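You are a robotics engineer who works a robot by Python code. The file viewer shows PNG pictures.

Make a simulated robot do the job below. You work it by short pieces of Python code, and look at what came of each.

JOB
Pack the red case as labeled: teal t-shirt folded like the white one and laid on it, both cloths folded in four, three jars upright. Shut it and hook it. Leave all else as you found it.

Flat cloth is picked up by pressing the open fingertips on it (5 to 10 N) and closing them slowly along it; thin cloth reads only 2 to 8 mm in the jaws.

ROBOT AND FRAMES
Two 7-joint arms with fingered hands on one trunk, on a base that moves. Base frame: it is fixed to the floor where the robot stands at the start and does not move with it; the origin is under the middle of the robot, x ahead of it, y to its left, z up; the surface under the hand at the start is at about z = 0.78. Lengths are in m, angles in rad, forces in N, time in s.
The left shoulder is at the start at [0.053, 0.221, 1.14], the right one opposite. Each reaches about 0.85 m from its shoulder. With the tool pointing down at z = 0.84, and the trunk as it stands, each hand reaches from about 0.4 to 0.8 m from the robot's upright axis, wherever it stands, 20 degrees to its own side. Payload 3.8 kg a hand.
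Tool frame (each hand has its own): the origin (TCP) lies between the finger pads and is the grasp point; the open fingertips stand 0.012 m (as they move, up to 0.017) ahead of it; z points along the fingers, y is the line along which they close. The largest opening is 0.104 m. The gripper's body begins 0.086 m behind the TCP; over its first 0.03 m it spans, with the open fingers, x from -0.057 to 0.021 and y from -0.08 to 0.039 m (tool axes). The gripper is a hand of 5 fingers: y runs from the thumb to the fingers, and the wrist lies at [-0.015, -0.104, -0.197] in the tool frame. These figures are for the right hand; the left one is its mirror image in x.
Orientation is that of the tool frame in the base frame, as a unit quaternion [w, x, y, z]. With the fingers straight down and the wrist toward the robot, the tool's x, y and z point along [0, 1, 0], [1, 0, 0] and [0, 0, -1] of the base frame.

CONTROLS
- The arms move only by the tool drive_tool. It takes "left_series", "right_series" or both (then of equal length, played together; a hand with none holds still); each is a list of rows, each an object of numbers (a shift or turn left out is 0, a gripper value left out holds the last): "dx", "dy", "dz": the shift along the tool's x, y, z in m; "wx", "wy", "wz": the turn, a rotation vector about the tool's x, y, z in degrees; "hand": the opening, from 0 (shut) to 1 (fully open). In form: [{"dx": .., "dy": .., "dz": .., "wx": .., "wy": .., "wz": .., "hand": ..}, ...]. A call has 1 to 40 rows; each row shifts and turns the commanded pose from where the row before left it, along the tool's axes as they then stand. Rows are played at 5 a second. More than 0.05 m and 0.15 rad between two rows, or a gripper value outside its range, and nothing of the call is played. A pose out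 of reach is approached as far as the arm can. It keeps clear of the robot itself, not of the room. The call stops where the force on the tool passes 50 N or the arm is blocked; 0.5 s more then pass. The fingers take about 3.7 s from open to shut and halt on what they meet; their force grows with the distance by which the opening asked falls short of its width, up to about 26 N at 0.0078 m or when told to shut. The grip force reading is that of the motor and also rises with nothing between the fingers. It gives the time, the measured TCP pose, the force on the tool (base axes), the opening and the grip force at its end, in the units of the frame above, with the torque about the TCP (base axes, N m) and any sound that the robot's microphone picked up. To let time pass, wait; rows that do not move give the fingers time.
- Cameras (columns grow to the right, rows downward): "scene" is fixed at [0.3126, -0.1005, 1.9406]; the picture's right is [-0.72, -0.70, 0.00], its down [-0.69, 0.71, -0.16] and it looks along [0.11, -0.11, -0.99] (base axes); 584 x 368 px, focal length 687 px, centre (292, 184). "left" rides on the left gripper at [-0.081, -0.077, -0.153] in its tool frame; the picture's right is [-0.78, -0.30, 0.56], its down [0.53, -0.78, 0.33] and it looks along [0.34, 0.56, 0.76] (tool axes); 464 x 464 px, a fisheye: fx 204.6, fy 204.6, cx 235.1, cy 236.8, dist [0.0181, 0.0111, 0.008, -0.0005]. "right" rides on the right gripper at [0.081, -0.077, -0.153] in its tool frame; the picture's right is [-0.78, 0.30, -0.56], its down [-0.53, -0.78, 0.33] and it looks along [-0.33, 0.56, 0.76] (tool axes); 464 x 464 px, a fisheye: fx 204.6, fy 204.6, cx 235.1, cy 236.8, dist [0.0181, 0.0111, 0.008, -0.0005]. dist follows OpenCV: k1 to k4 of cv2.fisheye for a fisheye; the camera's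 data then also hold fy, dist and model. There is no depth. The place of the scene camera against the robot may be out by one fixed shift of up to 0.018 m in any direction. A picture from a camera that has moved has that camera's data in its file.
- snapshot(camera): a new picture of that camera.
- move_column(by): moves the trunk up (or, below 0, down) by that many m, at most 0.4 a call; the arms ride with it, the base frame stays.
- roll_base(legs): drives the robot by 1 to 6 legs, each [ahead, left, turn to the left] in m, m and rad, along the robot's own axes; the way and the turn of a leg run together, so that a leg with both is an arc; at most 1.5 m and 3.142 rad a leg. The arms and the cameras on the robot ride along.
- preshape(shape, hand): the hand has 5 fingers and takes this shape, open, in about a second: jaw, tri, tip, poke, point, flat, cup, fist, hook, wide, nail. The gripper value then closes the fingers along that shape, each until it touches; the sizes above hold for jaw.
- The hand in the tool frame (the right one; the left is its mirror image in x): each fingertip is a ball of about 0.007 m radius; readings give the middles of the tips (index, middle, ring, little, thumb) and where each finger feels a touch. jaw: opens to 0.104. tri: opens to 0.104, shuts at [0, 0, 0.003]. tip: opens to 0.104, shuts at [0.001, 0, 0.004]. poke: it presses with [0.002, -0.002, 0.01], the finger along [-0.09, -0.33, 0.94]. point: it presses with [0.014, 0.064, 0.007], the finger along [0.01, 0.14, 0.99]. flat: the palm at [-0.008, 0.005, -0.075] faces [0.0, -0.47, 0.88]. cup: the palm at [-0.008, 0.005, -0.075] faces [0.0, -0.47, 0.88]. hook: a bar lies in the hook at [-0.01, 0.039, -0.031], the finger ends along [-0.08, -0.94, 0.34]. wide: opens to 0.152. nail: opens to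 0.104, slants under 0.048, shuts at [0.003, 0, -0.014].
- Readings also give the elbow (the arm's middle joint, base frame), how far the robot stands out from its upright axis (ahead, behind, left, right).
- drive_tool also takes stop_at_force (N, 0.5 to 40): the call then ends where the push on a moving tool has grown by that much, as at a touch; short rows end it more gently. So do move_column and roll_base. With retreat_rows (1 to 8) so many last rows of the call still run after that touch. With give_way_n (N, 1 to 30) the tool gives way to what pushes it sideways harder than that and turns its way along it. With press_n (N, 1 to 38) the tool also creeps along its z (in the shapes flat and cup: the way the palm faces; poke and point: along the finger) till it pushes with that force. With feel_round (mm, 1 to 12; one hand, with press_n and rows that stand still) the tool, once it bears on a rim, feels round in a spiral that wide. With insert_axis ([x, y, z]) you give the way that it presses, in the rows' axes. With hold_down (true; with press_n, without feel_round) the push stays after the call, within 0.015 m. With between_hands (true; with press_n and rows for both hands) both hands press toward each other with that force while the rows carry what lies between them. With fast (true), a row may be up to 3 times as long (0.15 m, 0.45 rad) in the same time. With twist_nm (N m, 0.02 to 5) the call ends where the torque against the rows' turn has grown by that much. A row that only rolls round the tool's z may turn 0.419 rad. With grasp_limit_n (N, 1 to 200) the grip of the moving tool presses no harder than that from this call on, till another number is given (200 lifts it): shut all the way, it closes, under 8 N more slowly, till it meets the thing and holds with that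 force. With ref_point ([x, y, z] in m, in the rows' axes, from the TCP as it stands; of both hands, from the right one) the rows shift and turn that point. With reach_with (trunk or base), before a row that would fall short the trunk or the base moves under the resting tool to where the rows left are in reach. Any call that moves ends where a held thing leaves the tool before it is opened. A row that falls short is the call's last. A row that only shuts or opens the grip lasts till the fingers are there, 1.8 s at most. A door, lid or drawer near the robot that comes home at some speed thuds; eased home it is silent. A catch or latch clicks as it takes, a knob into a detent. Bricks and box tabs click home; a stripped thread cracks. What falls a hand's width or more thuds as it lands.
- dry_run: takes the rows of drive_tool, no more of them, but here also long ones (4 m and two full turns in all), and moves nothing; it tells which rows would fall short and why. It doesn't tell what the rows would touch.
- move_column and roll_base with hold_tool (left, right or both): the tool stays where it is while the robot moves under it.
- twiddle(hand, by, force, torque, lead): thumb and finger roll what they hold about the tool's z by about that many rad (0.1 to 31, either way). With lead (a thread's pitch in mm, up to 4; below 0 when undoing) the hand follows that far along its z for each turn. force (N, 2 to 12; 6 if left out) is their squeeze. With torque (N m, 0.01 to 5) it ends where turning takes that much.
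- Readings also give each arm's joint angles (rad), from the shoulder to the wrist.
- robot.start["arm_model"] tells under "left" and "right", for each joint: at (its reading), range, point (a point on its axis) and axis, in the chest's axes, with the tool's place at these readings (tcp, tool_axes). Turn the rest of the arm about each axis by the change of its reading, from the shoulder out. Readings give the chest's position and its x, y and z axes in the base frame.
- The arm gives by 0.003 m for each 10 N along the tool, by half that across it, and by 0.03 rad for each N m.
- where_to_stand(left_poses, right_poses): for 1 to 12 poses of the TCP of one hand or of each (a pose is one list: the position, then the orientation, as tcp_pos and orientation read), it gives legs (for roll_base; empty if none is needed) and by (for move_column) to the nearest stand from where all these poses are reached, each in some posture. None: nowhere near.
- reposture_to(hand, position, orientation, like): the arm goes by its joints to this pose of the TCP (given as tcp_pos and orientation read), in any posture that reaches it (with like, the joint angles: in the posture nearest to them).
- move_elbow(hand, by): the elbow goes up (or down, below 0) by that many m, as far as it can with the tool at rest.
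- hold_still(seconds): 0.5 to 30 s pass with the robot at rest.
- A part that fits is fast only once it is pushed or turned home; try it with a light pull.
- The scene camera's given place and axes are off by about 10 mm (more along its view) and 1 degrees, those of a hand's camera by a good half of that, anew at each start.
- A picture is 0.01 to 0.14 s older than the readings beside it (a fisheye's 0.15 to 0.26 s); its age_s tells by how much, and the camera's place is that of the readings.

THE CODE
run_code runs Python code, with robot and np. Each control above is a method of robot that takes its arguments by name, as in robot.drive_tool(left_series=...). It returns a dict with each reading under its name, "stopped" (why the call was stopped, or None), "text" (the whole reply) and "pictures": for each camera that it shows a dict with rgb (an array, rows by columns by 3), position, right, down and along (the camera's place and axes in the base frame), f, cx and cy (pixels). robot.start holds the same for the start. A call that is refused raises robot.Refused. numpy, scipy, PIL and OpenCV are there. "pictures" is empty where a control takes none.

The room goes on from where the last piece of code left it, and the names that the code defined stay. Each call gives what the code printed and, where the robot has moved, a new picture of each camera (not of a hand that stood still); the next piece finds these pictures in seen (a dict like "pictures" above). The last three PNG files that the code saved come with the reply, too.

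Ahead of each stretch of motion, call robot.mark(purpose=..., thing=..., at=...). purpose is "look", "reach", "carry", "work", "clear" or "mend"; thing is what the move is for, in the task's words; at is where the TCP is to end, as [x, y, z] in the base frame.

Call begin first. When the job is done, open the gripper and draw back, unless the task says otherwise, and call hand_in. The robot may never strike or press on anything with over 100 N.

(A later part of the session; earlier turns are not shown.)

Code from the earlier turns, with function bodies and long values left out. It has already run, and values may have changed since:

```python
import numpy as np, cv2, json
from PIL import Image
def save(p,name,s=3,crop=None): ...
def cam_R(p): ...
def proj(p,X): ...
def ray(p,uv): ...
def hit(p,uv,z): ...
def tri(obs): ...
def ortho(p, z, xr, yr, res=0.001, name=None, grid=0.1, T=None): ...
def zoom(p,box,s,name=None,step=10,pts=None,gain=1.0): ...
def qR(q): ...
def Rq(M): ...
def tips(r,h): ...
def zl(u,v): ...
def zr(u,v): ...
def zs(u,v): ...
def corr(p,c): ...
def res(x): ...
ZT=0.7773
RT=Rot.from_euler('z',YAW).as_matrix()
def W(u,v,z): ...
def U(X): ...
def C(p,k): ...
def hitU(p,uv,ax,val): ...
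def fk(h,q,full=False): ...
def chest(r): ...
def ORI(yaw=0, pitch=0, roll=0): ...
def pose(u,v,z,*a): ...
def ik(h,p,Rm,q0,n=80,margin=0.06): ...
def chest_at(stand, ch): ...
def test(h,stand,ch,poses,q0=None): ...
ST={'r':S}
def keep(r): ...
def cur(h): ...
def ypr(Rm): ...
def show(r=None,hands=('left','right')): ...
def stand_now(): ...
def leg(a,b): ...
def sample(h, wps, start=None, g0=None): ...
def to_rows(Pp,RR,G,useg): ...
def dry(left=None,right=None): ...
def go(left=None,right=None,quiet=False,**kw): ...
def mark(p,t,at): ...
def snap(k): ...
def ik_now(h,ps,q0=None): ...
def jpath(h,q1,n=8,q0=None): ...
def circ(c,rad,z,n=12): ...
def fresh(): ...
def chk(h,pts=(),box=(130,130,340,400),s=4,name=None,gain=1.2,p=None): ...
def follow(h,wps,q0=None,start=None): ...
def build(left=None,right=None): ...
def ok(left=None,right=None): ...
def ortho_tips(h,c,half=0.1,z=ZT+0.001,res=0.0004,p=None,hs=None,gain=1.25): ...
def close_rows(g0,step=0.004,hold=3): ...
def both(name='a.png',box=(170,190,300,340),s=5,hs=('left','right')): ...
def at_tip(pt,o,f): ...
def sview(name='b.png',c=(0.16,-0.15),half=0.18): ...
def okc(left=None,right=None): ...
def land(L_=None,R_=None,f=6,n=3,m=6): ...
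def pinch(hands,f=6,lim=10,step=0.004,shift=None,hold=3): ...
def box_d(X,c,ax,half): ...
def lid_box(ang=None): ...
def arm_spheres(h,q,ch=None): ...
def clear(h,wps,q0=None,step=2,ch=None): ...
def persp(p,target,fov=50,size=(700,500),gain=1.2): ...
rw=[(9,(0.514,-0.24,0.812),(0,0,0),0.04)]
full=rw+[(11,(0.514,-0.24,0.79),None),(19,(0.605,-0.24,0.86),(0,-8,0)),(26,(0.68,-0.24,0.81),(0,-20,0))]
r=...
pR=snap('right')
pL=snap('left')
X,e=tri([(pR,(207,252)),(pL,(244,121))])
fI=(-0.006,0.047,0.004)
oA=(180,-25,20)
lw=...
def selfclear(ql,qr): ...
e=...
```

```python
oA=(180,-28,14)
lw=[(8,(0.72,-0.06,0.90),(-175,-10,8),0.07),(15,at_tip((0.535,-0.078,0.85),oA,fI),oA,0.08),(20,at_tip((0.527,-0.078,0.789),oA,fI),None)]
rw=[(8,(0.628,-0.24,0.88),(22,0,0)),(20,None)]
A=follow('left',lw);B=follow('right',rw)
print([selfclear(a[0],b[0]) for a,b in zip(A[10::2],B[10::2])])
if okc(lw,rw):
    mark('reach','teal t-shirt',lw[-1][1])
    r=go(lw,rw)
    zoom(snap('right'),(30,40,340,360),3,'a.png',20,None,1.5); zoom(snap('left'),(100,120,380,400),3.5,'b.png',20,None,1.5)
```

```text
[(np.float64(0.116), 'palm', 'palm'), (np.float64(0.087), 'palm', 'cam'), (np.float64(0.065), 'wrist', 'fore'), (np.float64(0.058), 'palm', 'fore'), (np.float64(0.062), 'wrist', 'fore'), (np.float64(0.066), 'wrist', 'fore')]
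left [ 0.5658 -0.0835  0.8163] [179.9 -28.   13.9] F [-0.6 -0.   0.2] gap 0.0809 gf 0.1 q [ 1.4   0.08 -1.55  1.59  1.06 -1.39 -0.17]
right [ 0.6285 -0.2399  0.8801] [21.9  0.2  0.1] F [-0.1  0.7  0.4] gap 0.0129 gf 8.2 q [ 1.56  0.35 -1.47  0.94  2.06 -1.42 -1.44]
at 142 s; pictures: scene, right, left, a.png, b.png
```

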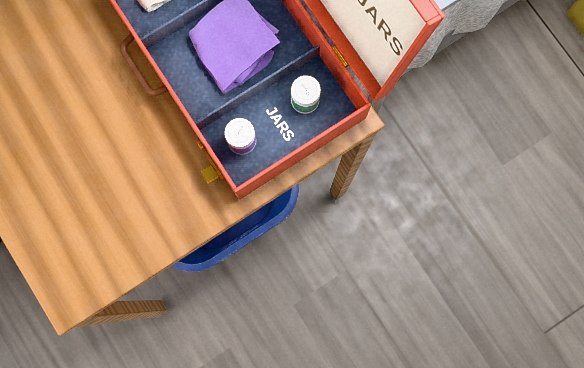

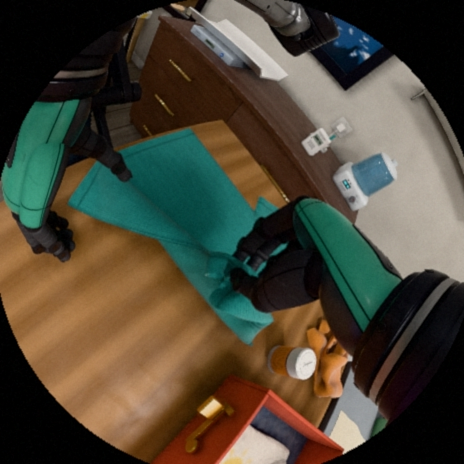

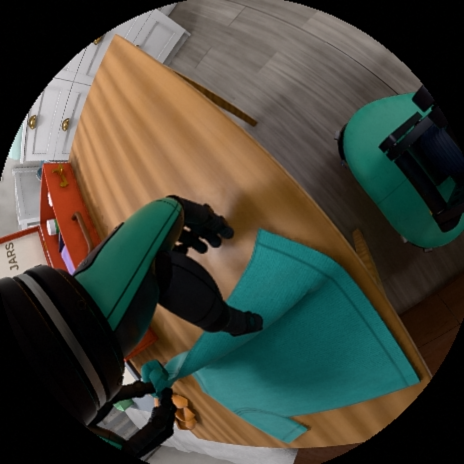

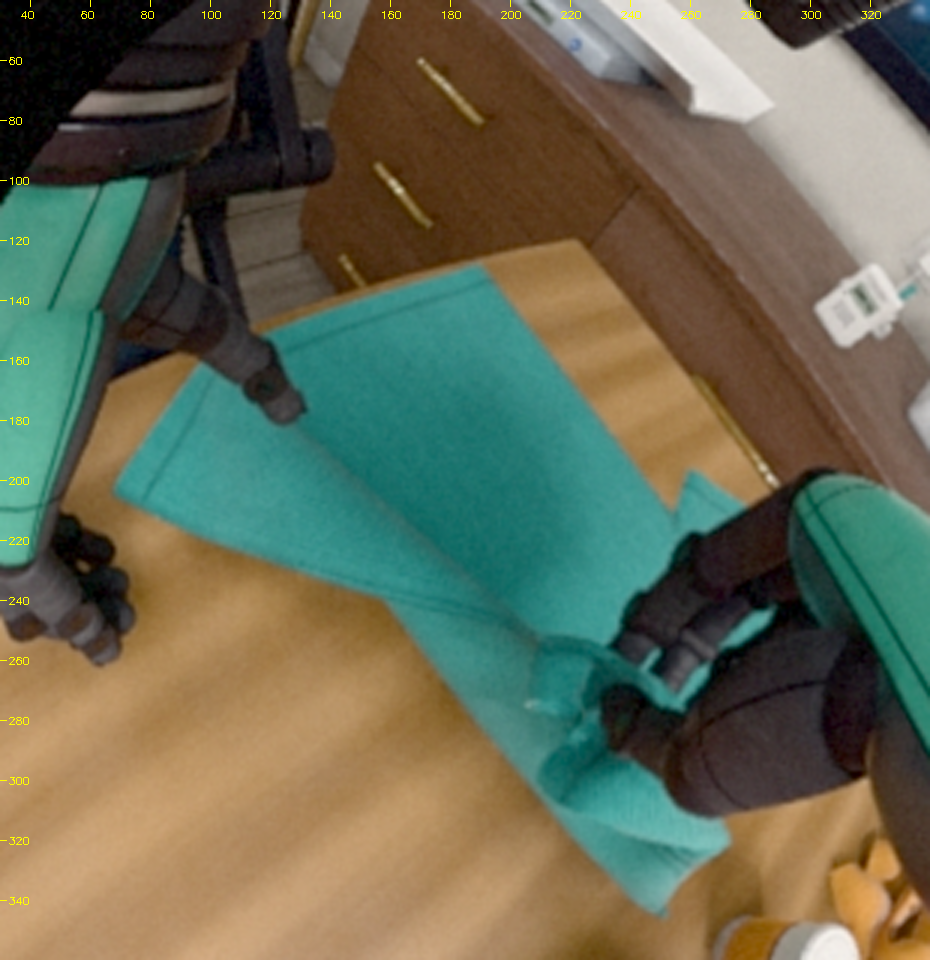

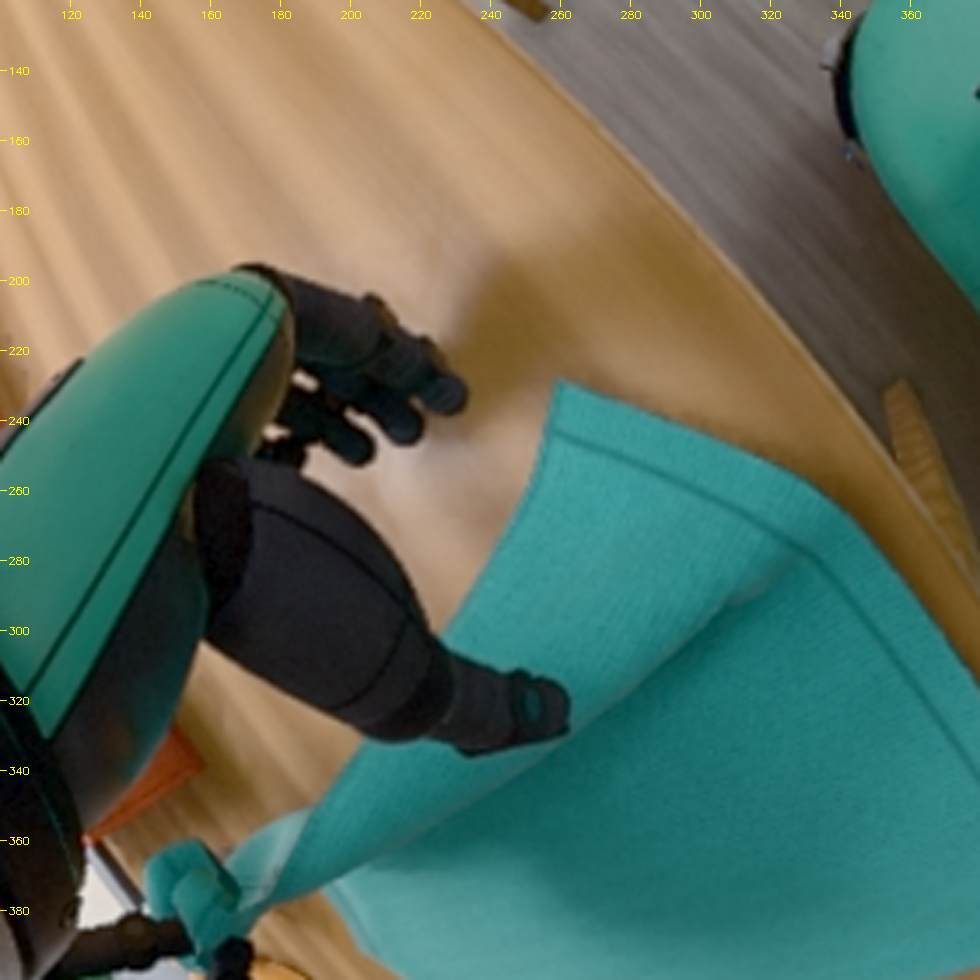

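```python
fresh()
pR=snap('right'); pL=snap('left')
X,e=tri([(pR,(68.3,202)),(pL,(259,228))]); print('corner',U(X),e)
X,e=tri([(pR,(99,161)),(pL,(336,262))]); print('crest',U(X),e)
def curve3(pa,ca,pb,cb):
    cb=np.array(cb,float); t=np.r_[0,np.cumsum(np.linalg.norm(np.diff(cb,axis=0),axis=1))]; T=np.linspace(0,t[-1],120); B=np.c_[np.interp(T,t,cb[:,0]),np.interp(T,t,cb[:,1])]
    for a in ca:
        best=min(((np.abs(e).sum(),X) for X,e in (tri([(pa,a),(pb,b)]) for b in B)),key=lambda z:z[0]); print(a,U(best[1]).round(3),round(best[0],1))
curve3(pL,[(256,250),(248,265),(236,288),(226,303),(200,335)],pR,[(68.3,202),(85,213),(100,220),(130,231),(158,239),(190,245)])
print(U(tips(ST['r'],'left')).round(3))
print('index by right cam',proj(pR,tips(ST['r'],'left')).round(1))
```

```text
corner [ 0.5478 -0.0551  0.7804] [[-4.2, 1.0], [2.4, 5.0]]
crest [ 0.6173 -0.0164  0.7749] [[-1.5, 0.6], [1.0, 2.2]]
(256, 250) [ 0.558 -0.07   0.784] 0.3
(248, 265) [ 0.564 -0.086  0.788] 0.2
(236, 288) [ 0.576 -0.11   0.797] 0.2
(226, 303) [ 0.582 -0.125  0.807] 0.3
(200, 335) [ 0.594 -0.158  0.836] 0.0
[[ 0.527 -0.078  0.789]
 [ 0.525 -0.095  0.793]
 [ 0.522 -0.111  0.8  ]
 [ 0.512 -0.122  0.815]
 [ 0.61  -0.084  0.836]]
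index by right cam [[ 56.3 223.8]
 [ 61.  235.3]
 [ 64.2 246.4]
 [ 59.1 256.9]
 [119.3 173.5]]
at 142 s; pictures: none, as the robot has not moved
```

```python
T_=lambda p,o=oA: at_tip(p,o,fI)
lw=[(3,T_((0.55,-0.113,0.788)),None),(7,T_((0.588,-0.113,0.789)),None),(12,T_((0.588,-0.075,0.80)),None),(15,T_((0.592,-0.062,0.815)),None)]
rw=[(8,None),(15,(0.618,-0.239,0.862),(12,-4,0))]
A=follow('left',lw);B=follow('right',rw)
print([selfclear(a[0],b[0]) for a,b in zip(A[1::2],B[1::2])])
if okc(lw,rw):
    mark('work','teal t-shirt',T_((0.675,-0.05,0.80)))
    r=go(lw,rw)
    zoom(snap('right'),(30,40,340,360),3,'a.png',20,None,1.5); zoom(snap('left'),(100,120,380,400),3.5,'b.png',20,None,1.5)
```

```text
[(np.float64(0.065), 'wrist', 'fore'), (np.float64(0.057), 'palm', 'cam'), (np.float64(0.07), 'palm', 'cam'), (np.float64(0.076), 'palm', 'palm'), (np.float64(0.085), 'wrist', 'cam'), (np.float64(0.088), 'wrist', 'cam'), (np.float64(0.085), 'wrist', 'cam'), (np.float64(0.085), 'palm', 'cam')]
left [ 0.6314 -0.066   0.8413] [-179.9  -28.    14. ] F [-0.9  0.   0.1] gap 0.0809 gf 0.1 q [ 1.42  0.31 -1.52  1.88  1.09 -1.44 -0.14]
right [ 0.6172 -0.2391  0.8617] [12.2 -4.2 -0.3] F [ 0.1  0.4 -0.1] gap 0.0129 gf 8.3 q [ 1.58  0.44 -1.55  1.1   2.01 -1.25 -1.24]
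at 146 s; pictures: scene, right, left, a.png, b.png
```

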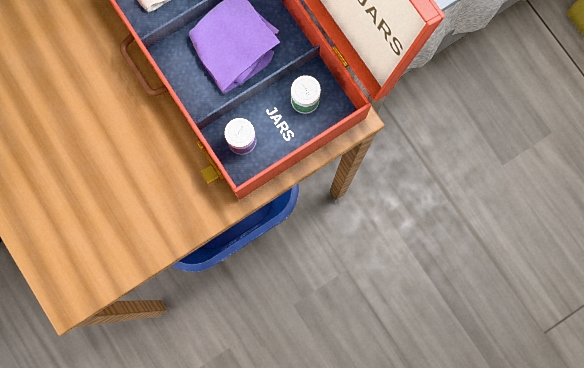

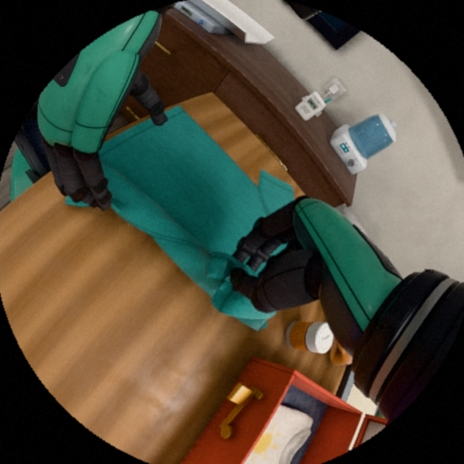

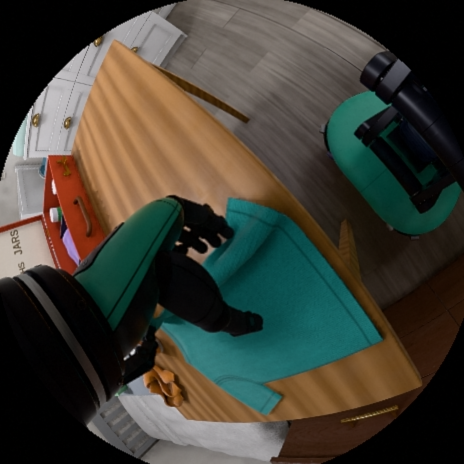

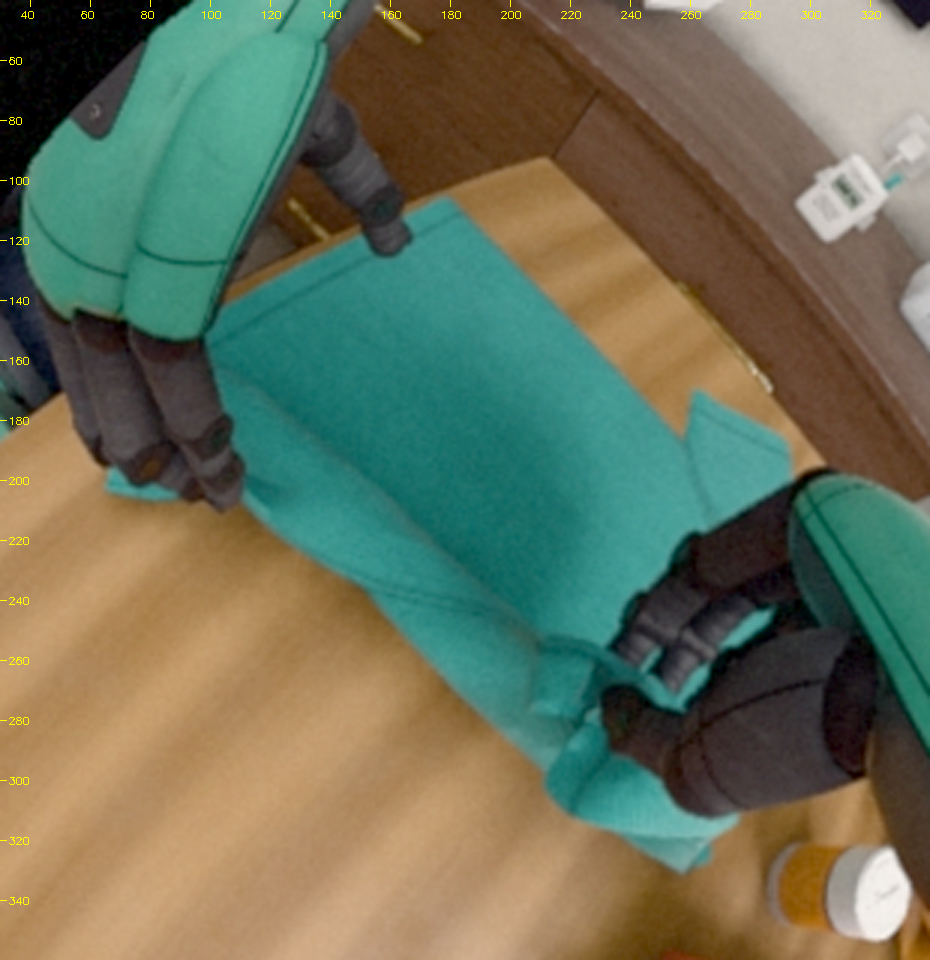

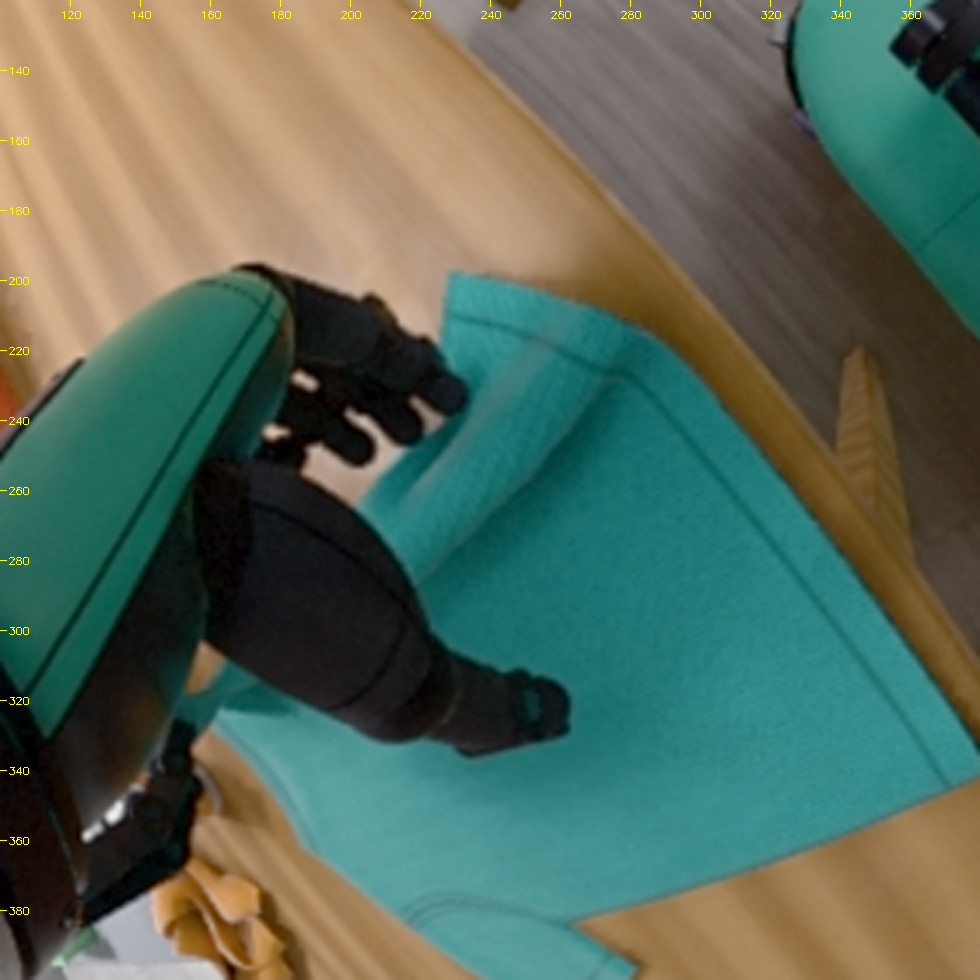

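```python
fresh()
oB=(180,-12,3)
lw=[(7,(0.535,-0.11,0.83),oB)]
rw=[(7,(0.622,-0.236,0.885),(28,0,0))]
A=follow('left',lw);B=follow('right',rw)
print([selfclear(a[0],b[0]) for a,b in zip(A[1::2],B[1::2])])
if okc(lw,rw):
    mark('mend','teal t-shirt',(0.59,-0.12,0.79))
    r=go(lw,rw)
    r=keep(robot.preshape(shape='hook',hand='left')); print(r['left_fingertips'],r['left_finger_gap'],r['left_tcp_pos']); show(r,['left'])
    zoom(snap('right'),(30,40,340,360),3,'a.png',20,None,1.5); zoom(snap('left'),(100,120,380,400),3.5,'b.png',20,None,1.5)
```

```text
[(np.float64(0.083), 'palm', 'cam'), (np.float64(0.068), 'wrist', 'cam'), (np.float64(0.053), 'wrist', 'cam'), (np.float64(0.046), 'palm', 'cam')]
left [ 0.5349 -0.1099  0.8303] [-180.   -11.8    2.9] F [-0.5  0.2 -0.4] gap 0.0809 gf 0.0 q [ 1.33  0.12 -1.39  1.45  1.25 -1.21 -0.31]
right [ 0.6225 -0.2364  0.8859] [27.8  0.1  0.4] F [0.5 0.4 0.2] gap 0.0129 gf 7.9 q [ 1.58  0.32 -1.48  0.88  2.08 -1.5  -1.54]
[[-0.0081, 0.0341, -0.0156], [0.0112, 0.0397, -0.0078], [0.0275, 0.0336, -0.0137], [0.0471, 0.0265, -0.0283], [-0.0492, 0.049, -0.0422]] 0.04 [1.0444, -0.027, 0.8299]
left [ 0.5348 -0.1102  0.8299] [-180.   -11.8    2.9] F [-0.2  0.1 -0.1] gap 0.04 gf 0.1 q [ 1.33  0.12 -1.39  1.45  1.25 -1.21 -0.31]
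at 149 s; pictures: scene, right, left, a.png, b.png
```

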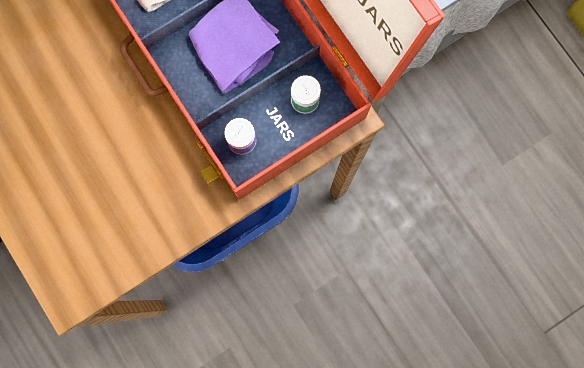

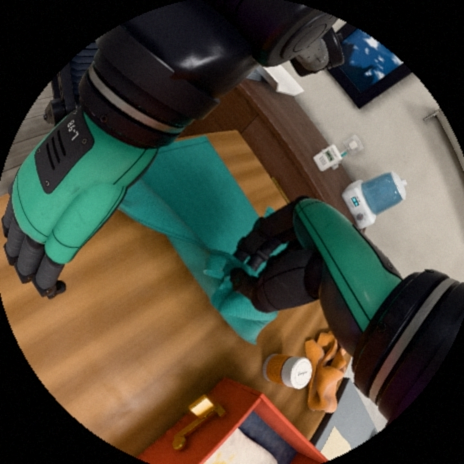

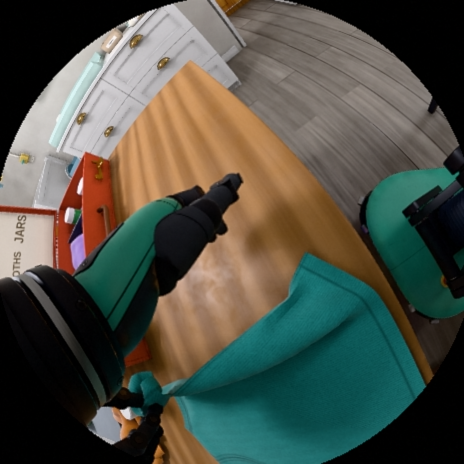

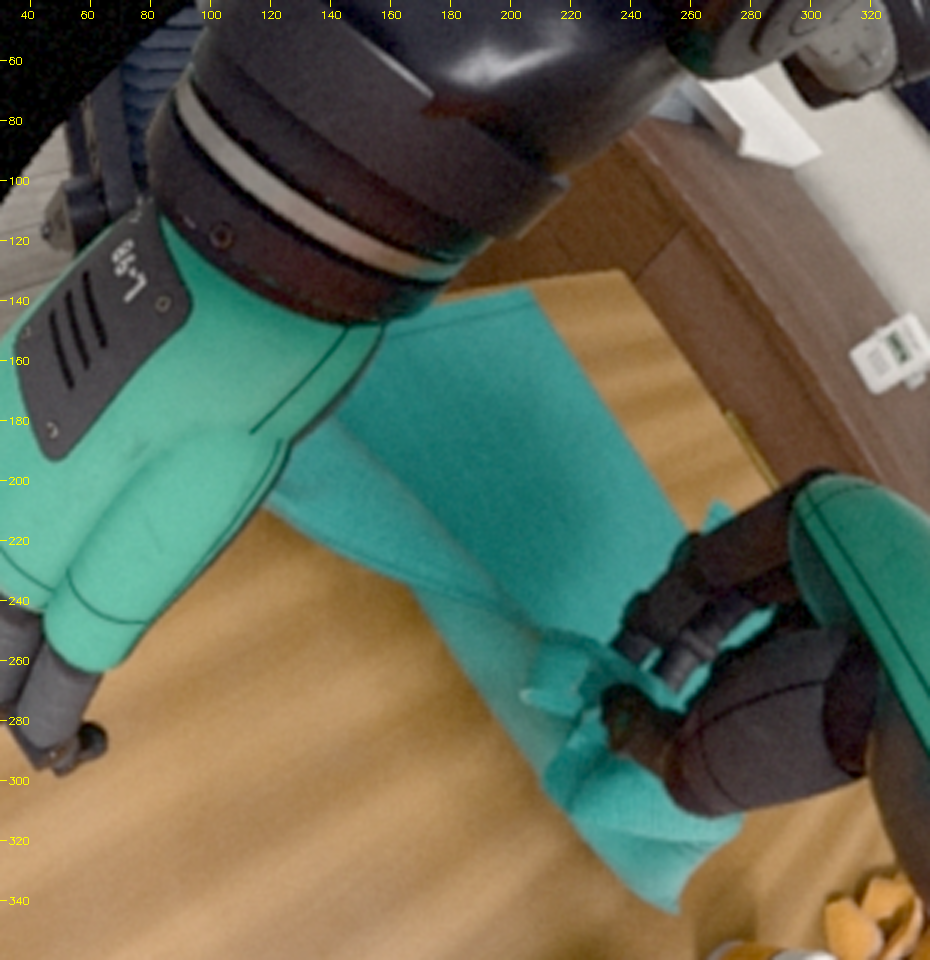

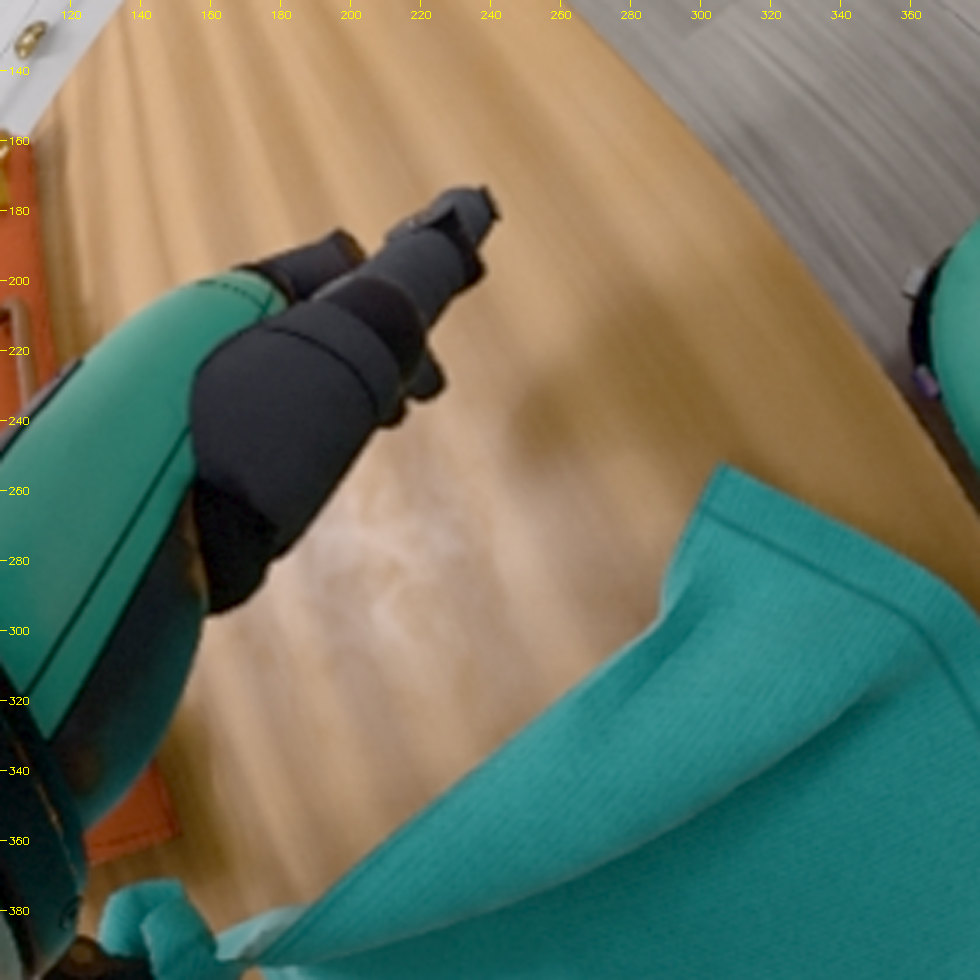

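```python
fresh()
pR=snap('right'); pL=snap('left')
tl=tips(ST['r'],'left'); print(proj(pR,tl).round(1))
d=ray(pR,(60,286)); X=pR['position']+d*((tl[3]-pR['position'])@d); off=tl[3]-X; print('offset',off@RT)
pR2=dict(pR); pR2['position']=pR['position']+off
curve3(pL,[(289,295),(260,318),(230,343),(205,365),(185,385)],pR2,[(100,195),(120,208),(145,222),(168,234),(190,240),(207,250)])
print('corner',U(hit(pL,(306,252),ZT+0.002)),'kink',U(hit(pL,(289,295),ZT+0.002)))
fH=(0.001,0.037,-0.012); oH=(180,-10,18)
H_=lambda p,o=oH: at_tip(p,o,fH)
lw=[(5,H_((0.55,-0.155,0.795)),oH),(10,H_((0.603,-0.155,0.787)),None),(16,H_((0.60,-0.08,0.795)),None)]
for q,e in follow('left',lw)[::2]: print(q.round(2),round(e,3),selfclear(q,np.array(ST['r']['right_joint angles'])))
print(U(cur('right')[0]))
```

```text
[[ 46.7 224.3]
 [ 52.5 246.7]
 [ 61.7 257.1]
 [ 71.1 270.1]
 [  9.  185.4]]
offset [ 0.0145  0.0067 -0.0009]
(289, 295) [ 0.575 -0.08   0.819] 6.3
(260, 318) [ 0.579 -0.103  0.841] 0.2
(230, 343) [ 0.587 -0.129  0.855] 0.2
(205, 365) [ 0.596 -0.153  0.867] 0.2
(185, 385) [ 0.607 -0.174  0.878] 0.0
corner [ 0.5413 -0.054   0.7793] kink [ 0.5706 -0.0923  0.7793]
[ 1.32  0.12 -1.39  1.45  1.25 -1.21 -0.32] 0.0 (np.float64(0.046), 'palm', 'cam')
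[ 1.31  0.17 -1.42  1.49  1.18 -1.15 -0.35] 0.0 (np.float64(0.055), 'wrist', 'palm')
[ 1.28  0.28 -1.45  1.56  1.06 -1.03 -0.39] 0.0 (np.float64(0.049), 'wrist', 'palm')
[ 1.27  0.36 -1.46  1.61  1.04 -0.99 -0.42] 0.0 (np.float64(0.053), 'wrist', 'palm')
[ 1.25  0.44 -1.46  1.67  1.05 -0.98 -0.45] 0.0 (np.float64(0.059), 'palm', 'palm')
[ 1.25  0.48 -1.46  1.69  1.06 -0.97 -0.46] 0.0 (np.float64(0.063), 'palm', 'palm')
[ 1.24  0.5  -1.46  1.77  1.02 -0.99 -0.4 ] 0.0 (np.float64(0.079), 'palm', 'palm')
[ 1.22  0.54 -1.48  1.9   0.94 -1.02 -0.29] 0.0 (np.float64(0.109), 'palm', 'palm')
[ 1.21  0.55 -1.49  1.97  0.9  -1.04 -0.24] 0.0 (np.float64(0.126), 'palm', 'palm')
[ 0.623  -0.2361  0.8854]
at 149 s; pictures: none, as the robot has not moved
```

```python
lw=[(5,H_((0.56,-0.158,0.792)),oH),(9,H_((0.606,-0.16,0.7865)),None),(11,H_((0.608,-0.15,0.7865)),None),(17,H_((0.603,-0.09,0.789)),None),(20,H_((0.603,-0.07,0.797)),None)]
if okc(lw,None):
    mark('work','teal t-shirt',H_((0.675,-0.05,0.80)))
    r=go(lw,None)
    zoom(snap('right'),(30,40,340,360),3,'a.png',20,None,1.5); zoom(snap('left'),(100,120,380,400),3.5,'b.png',20,None,1.5)
```

```text
left [ 0.6417 -0.0732  0.792 ] [179.6 -10.2  17.9] F [-0.3  0.1 -0.4] gap 0.04 gf 0.0 q [ 1.22  0.57 -1.5   2.02  0.9  -1.06 -0.22]
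at 154 s; pictures: scene, left, a.png, b.png
```

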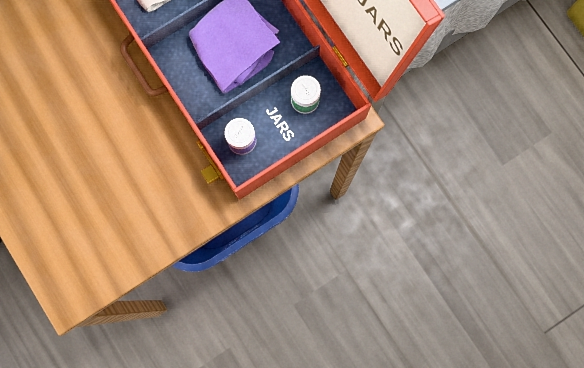

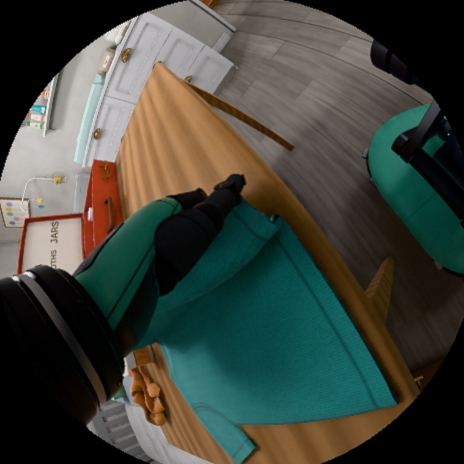

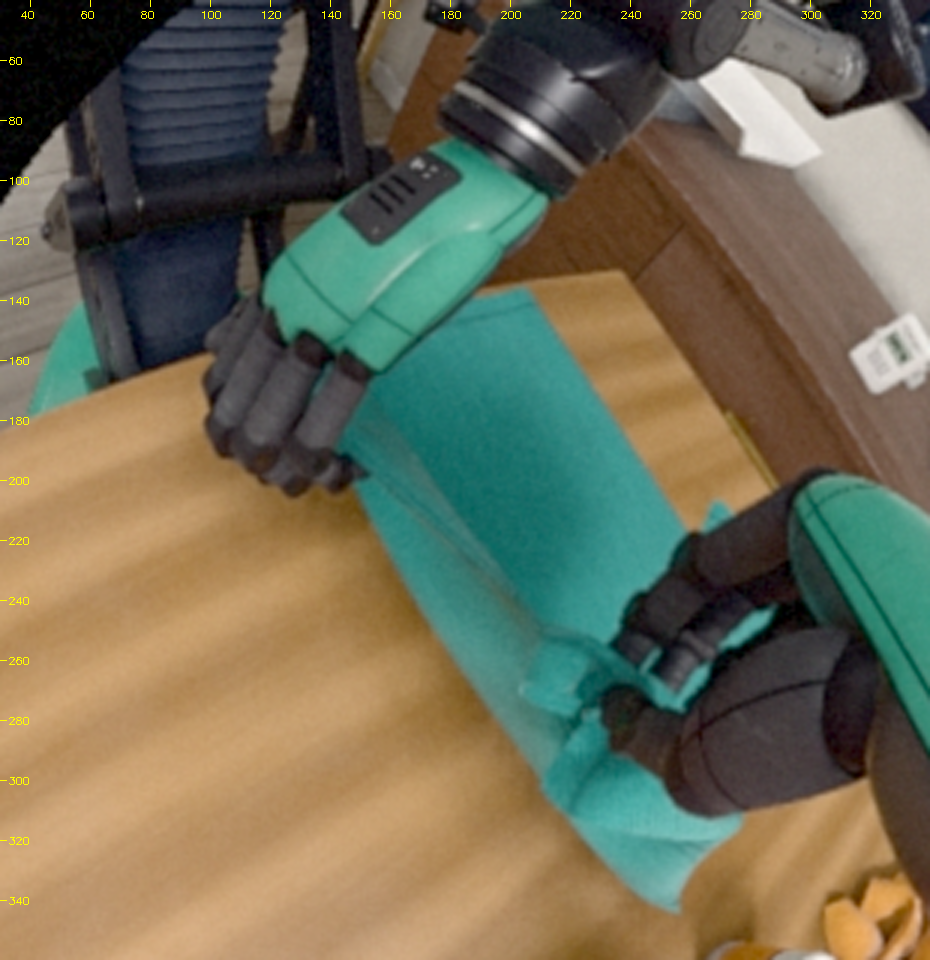

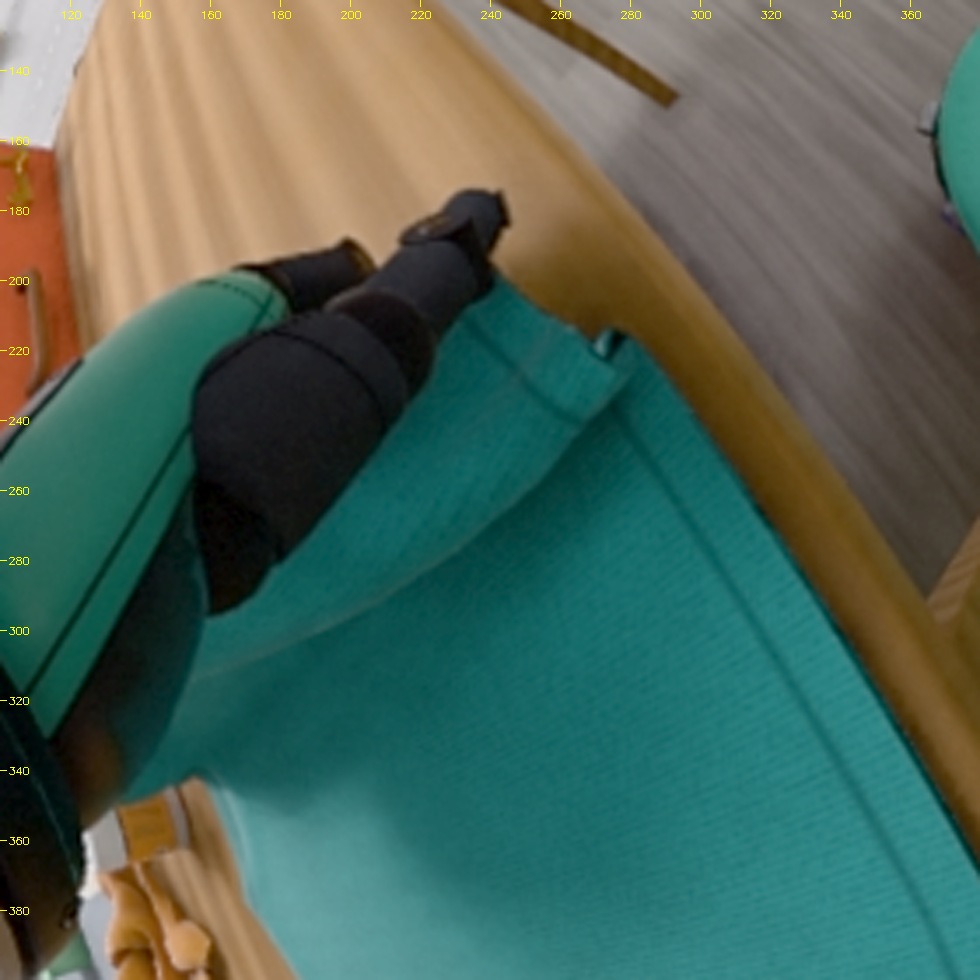

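```python
fresh()
o1,o2,o3=(180,0,16),(180,15,14),(180,32,12)
lw=[(4,H_((0.602,-0.06,0.815),o1),o1),(9,H_((0.628,-0.05,0.827),o2),o2),(15,H_((0.668,-0.045,0.815),o3),o3)]
rw=[(6,(0.62,-0.238,0.855),(10,-6,0)),(15,(0.665,-0.24,0.815),(0,-18,0))]
A=follow('left',lw);B=follow('right',rw)
print([selfclear(a[0],b[0])[0] for a,b in zip(A[1::2],B[1::2])])
if okc(lw,rw):
    r=go(lw,rw)
    zoom(snap('right'),(30,40,340,360),3,'a.png',20,None,1.5); zoom(snap('left'),(100,120,380,400),3.5,'b.png',20,None,1.5)
```

```text
[np.float64(0.134), np.float64(0.132), np.float64(0.132), np.float64(0.136), np.float64(0.138), np.float64(0.138), np.float64(0.142), np.float64(0.146)]
left [ 0.6933 -0.0464  0.7854] [-179.8   31.9   12.3] F [ 1.1  0.2 -1.8] gap 0.0398 gf 0.0 q [ 0.73  1.03 -1.23  2.02  2.18 -0.38 -1.59]
right [ 0.6644 -0.2401  0.8145] [  0.  -17.9  -0.2] F [0.1 0.6 0.3] gap 0.0129 gf 8.2 q [ 1.59  0.24 -1.69  1.04  1.78 -1.14 -0.85]
at 157 s; pictures: scene, right, left, a.png, b.png
```

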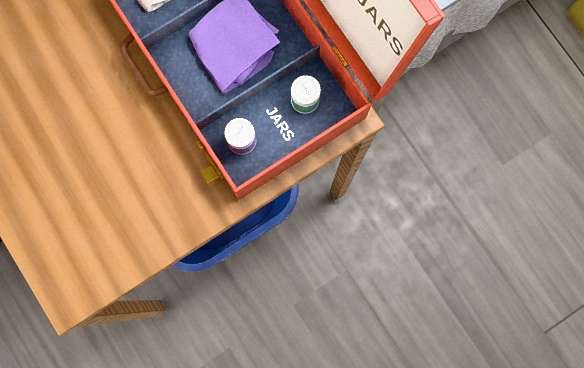

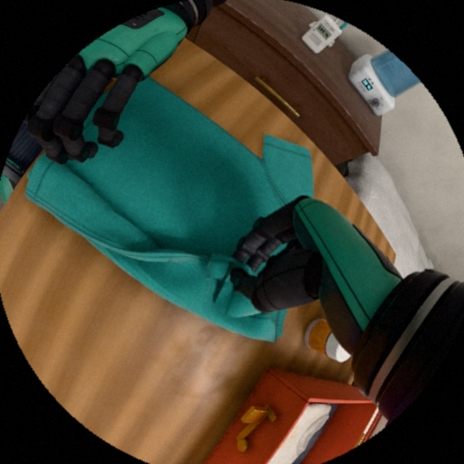

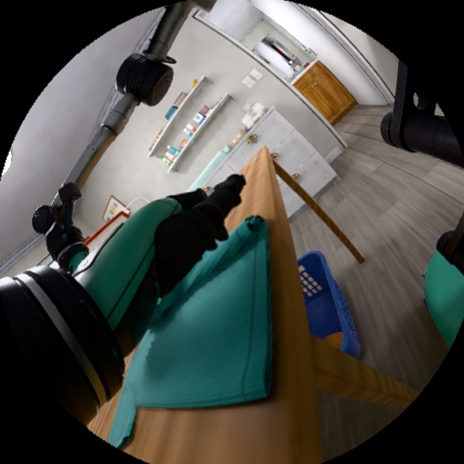

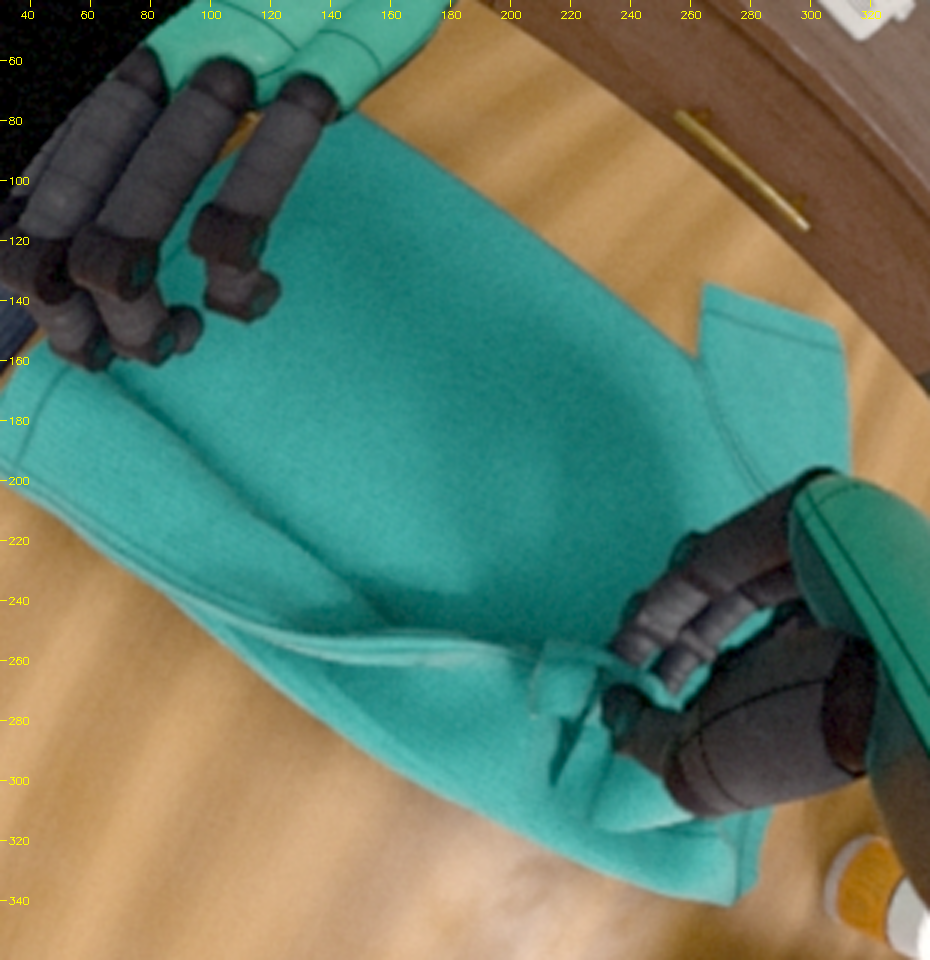

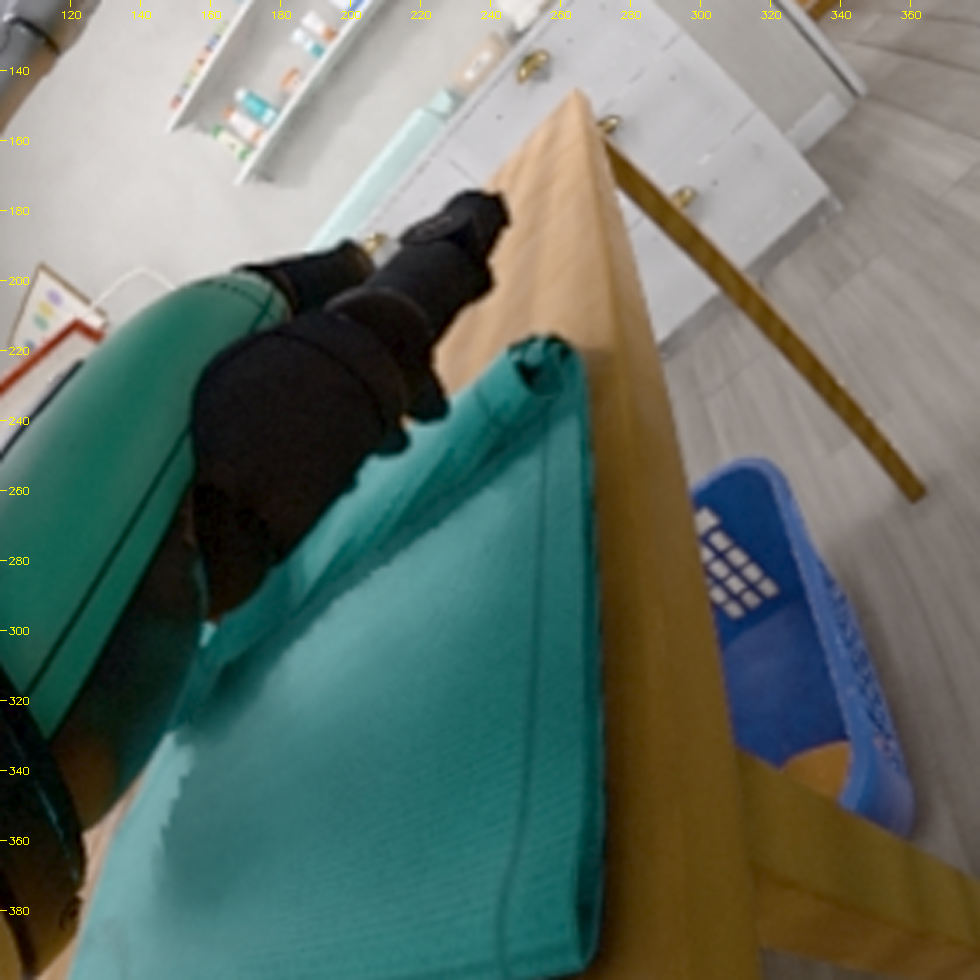

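```python
fresh()
pR=snap('right'); pL=snap('left')
Image.fromarray(ortho_tips('right',(0.67,-0.17),0.2,z=ZT+0.008,p=pR,res=0.0004,gain=1.5,hs=['left','right'])).save('a.png')
zoom(pL,(190,195,290,295),9,'b.png',10,None,1.7)
```

```text
at 157 s; pictures: a.png, b.png
```

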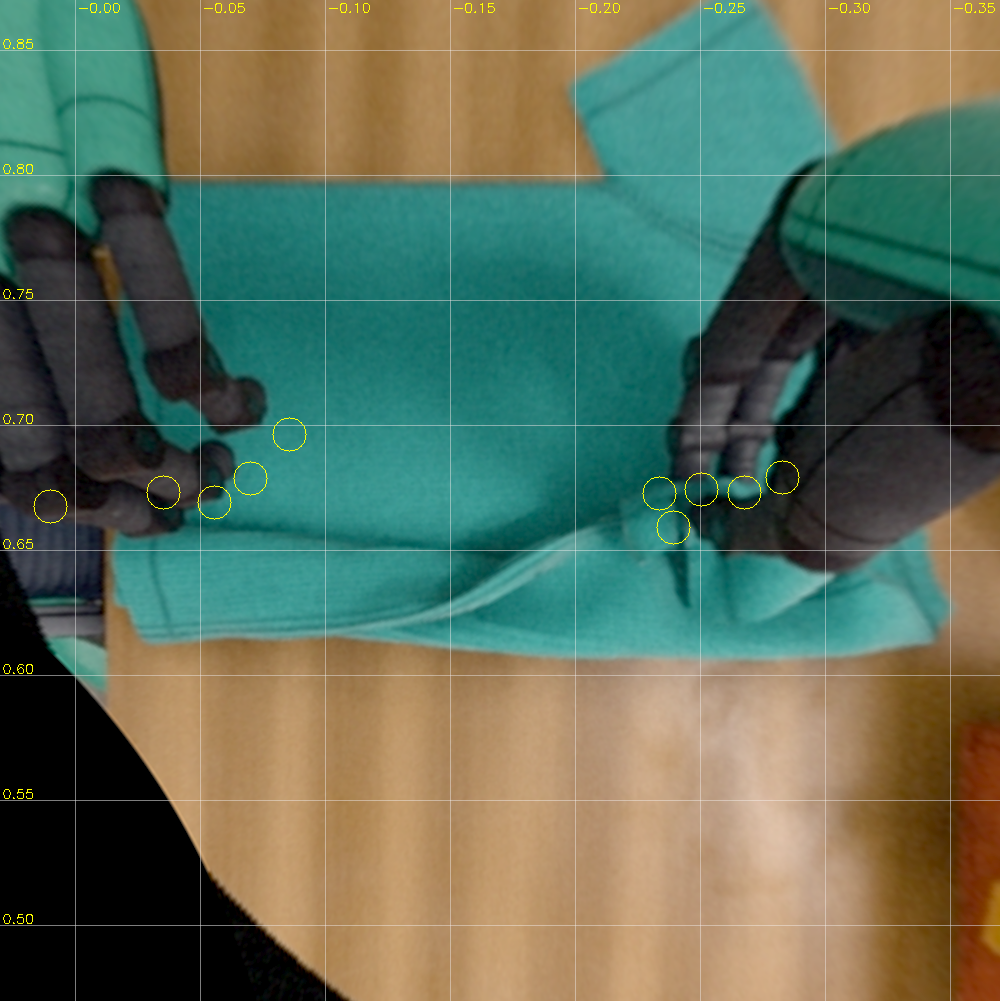

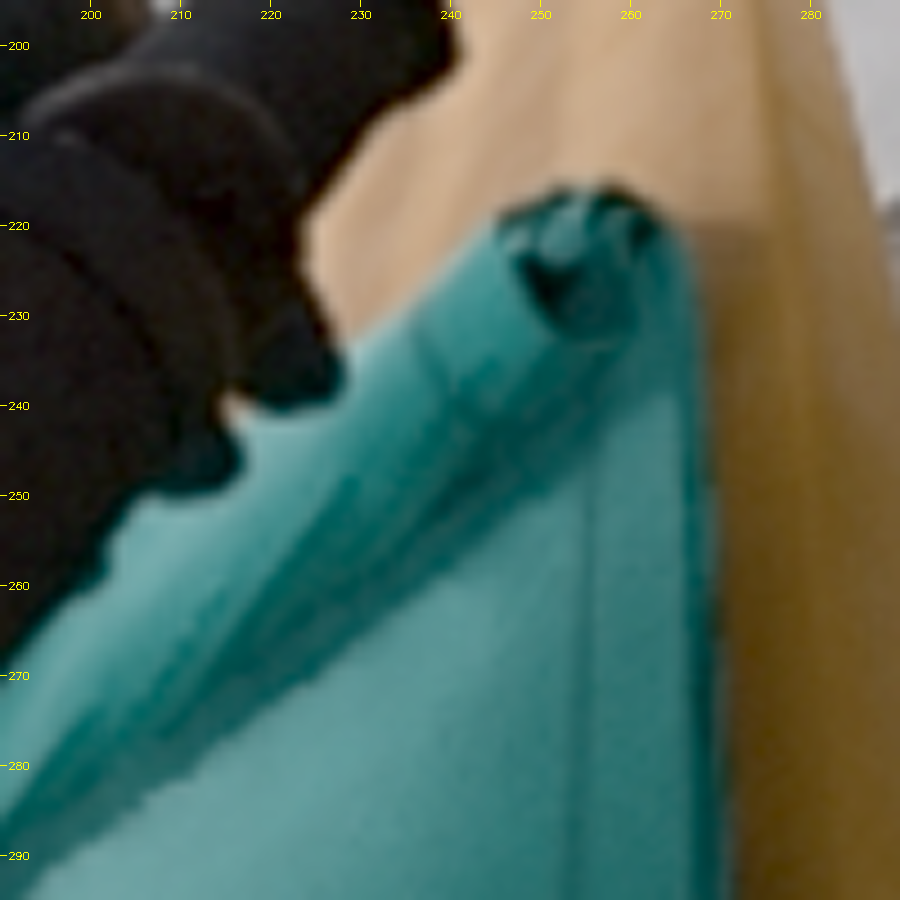

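```python
lw=[(5,H_((0.61,-0.07,0.845),(180,8,16)),(180,8,16)),(11,H_((0.555,-0.145,0.80)),oH),(15,H_((0.604,-0.16,0.788)),None),(17,H_((0.608,-0.15,0.788)),None),(23,H_((0.606,-0.085,0.791)),None),(26,H_((0.606,-0.055,0.80)),None)]
rw=[(9,(0.618,-0.237,0.875),(26,0,0)),(21,None),(26,(0.612,-0.238,0.855),(14,-4,0))]
A=follow('left',lw);B=follow('right',rw)
print([selfclear(a[0],b[0])[0] for a,b in zip(A[1::2],B[1::2])])
if okc(lw,rw):
    mark('mend','teal t-shirt',H_((0.68,-0.045,0.805)))
    r=go(lw,rw)
    zoom(snap('right'),(30,40,340,360),3,'a.png',20,None,1.5); zoom(snap('left'),(130,150,330,350),5,'b.png',20,None,1.6)
```

```text
[np.float64(0.143), np.float64(0.127), np.float64(0.113), np.float64(0.095), np.float64(0.074), np.float64(0.057), np.float64(0.052), np.float64(0.056), np.float64(0.066), np.float64(0.081), np.float64(0.101), np.float64(0.118), np.float64(0.134)]
left [ 0.644  -0.0574  0.7952] [179.9 -10.   17.9] F [ 0.   0.4 -0.1] gap 0.0398 gf 0.1 q [ 1.41  0.59 -1.7   2.08  0.92 -0.95 -0.06]
right [ 0.6121 -0.2381  0.8555] [14.2 -4.   0.1] F [-0.   0.2  0.7] gap 0.0129 gf 8.8 q [ 1.57  0.44 -1.55  1.08  2.02 -1.28 -1.29]
at 163 s; pictures: scene, right, left, a.png, b.png
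```

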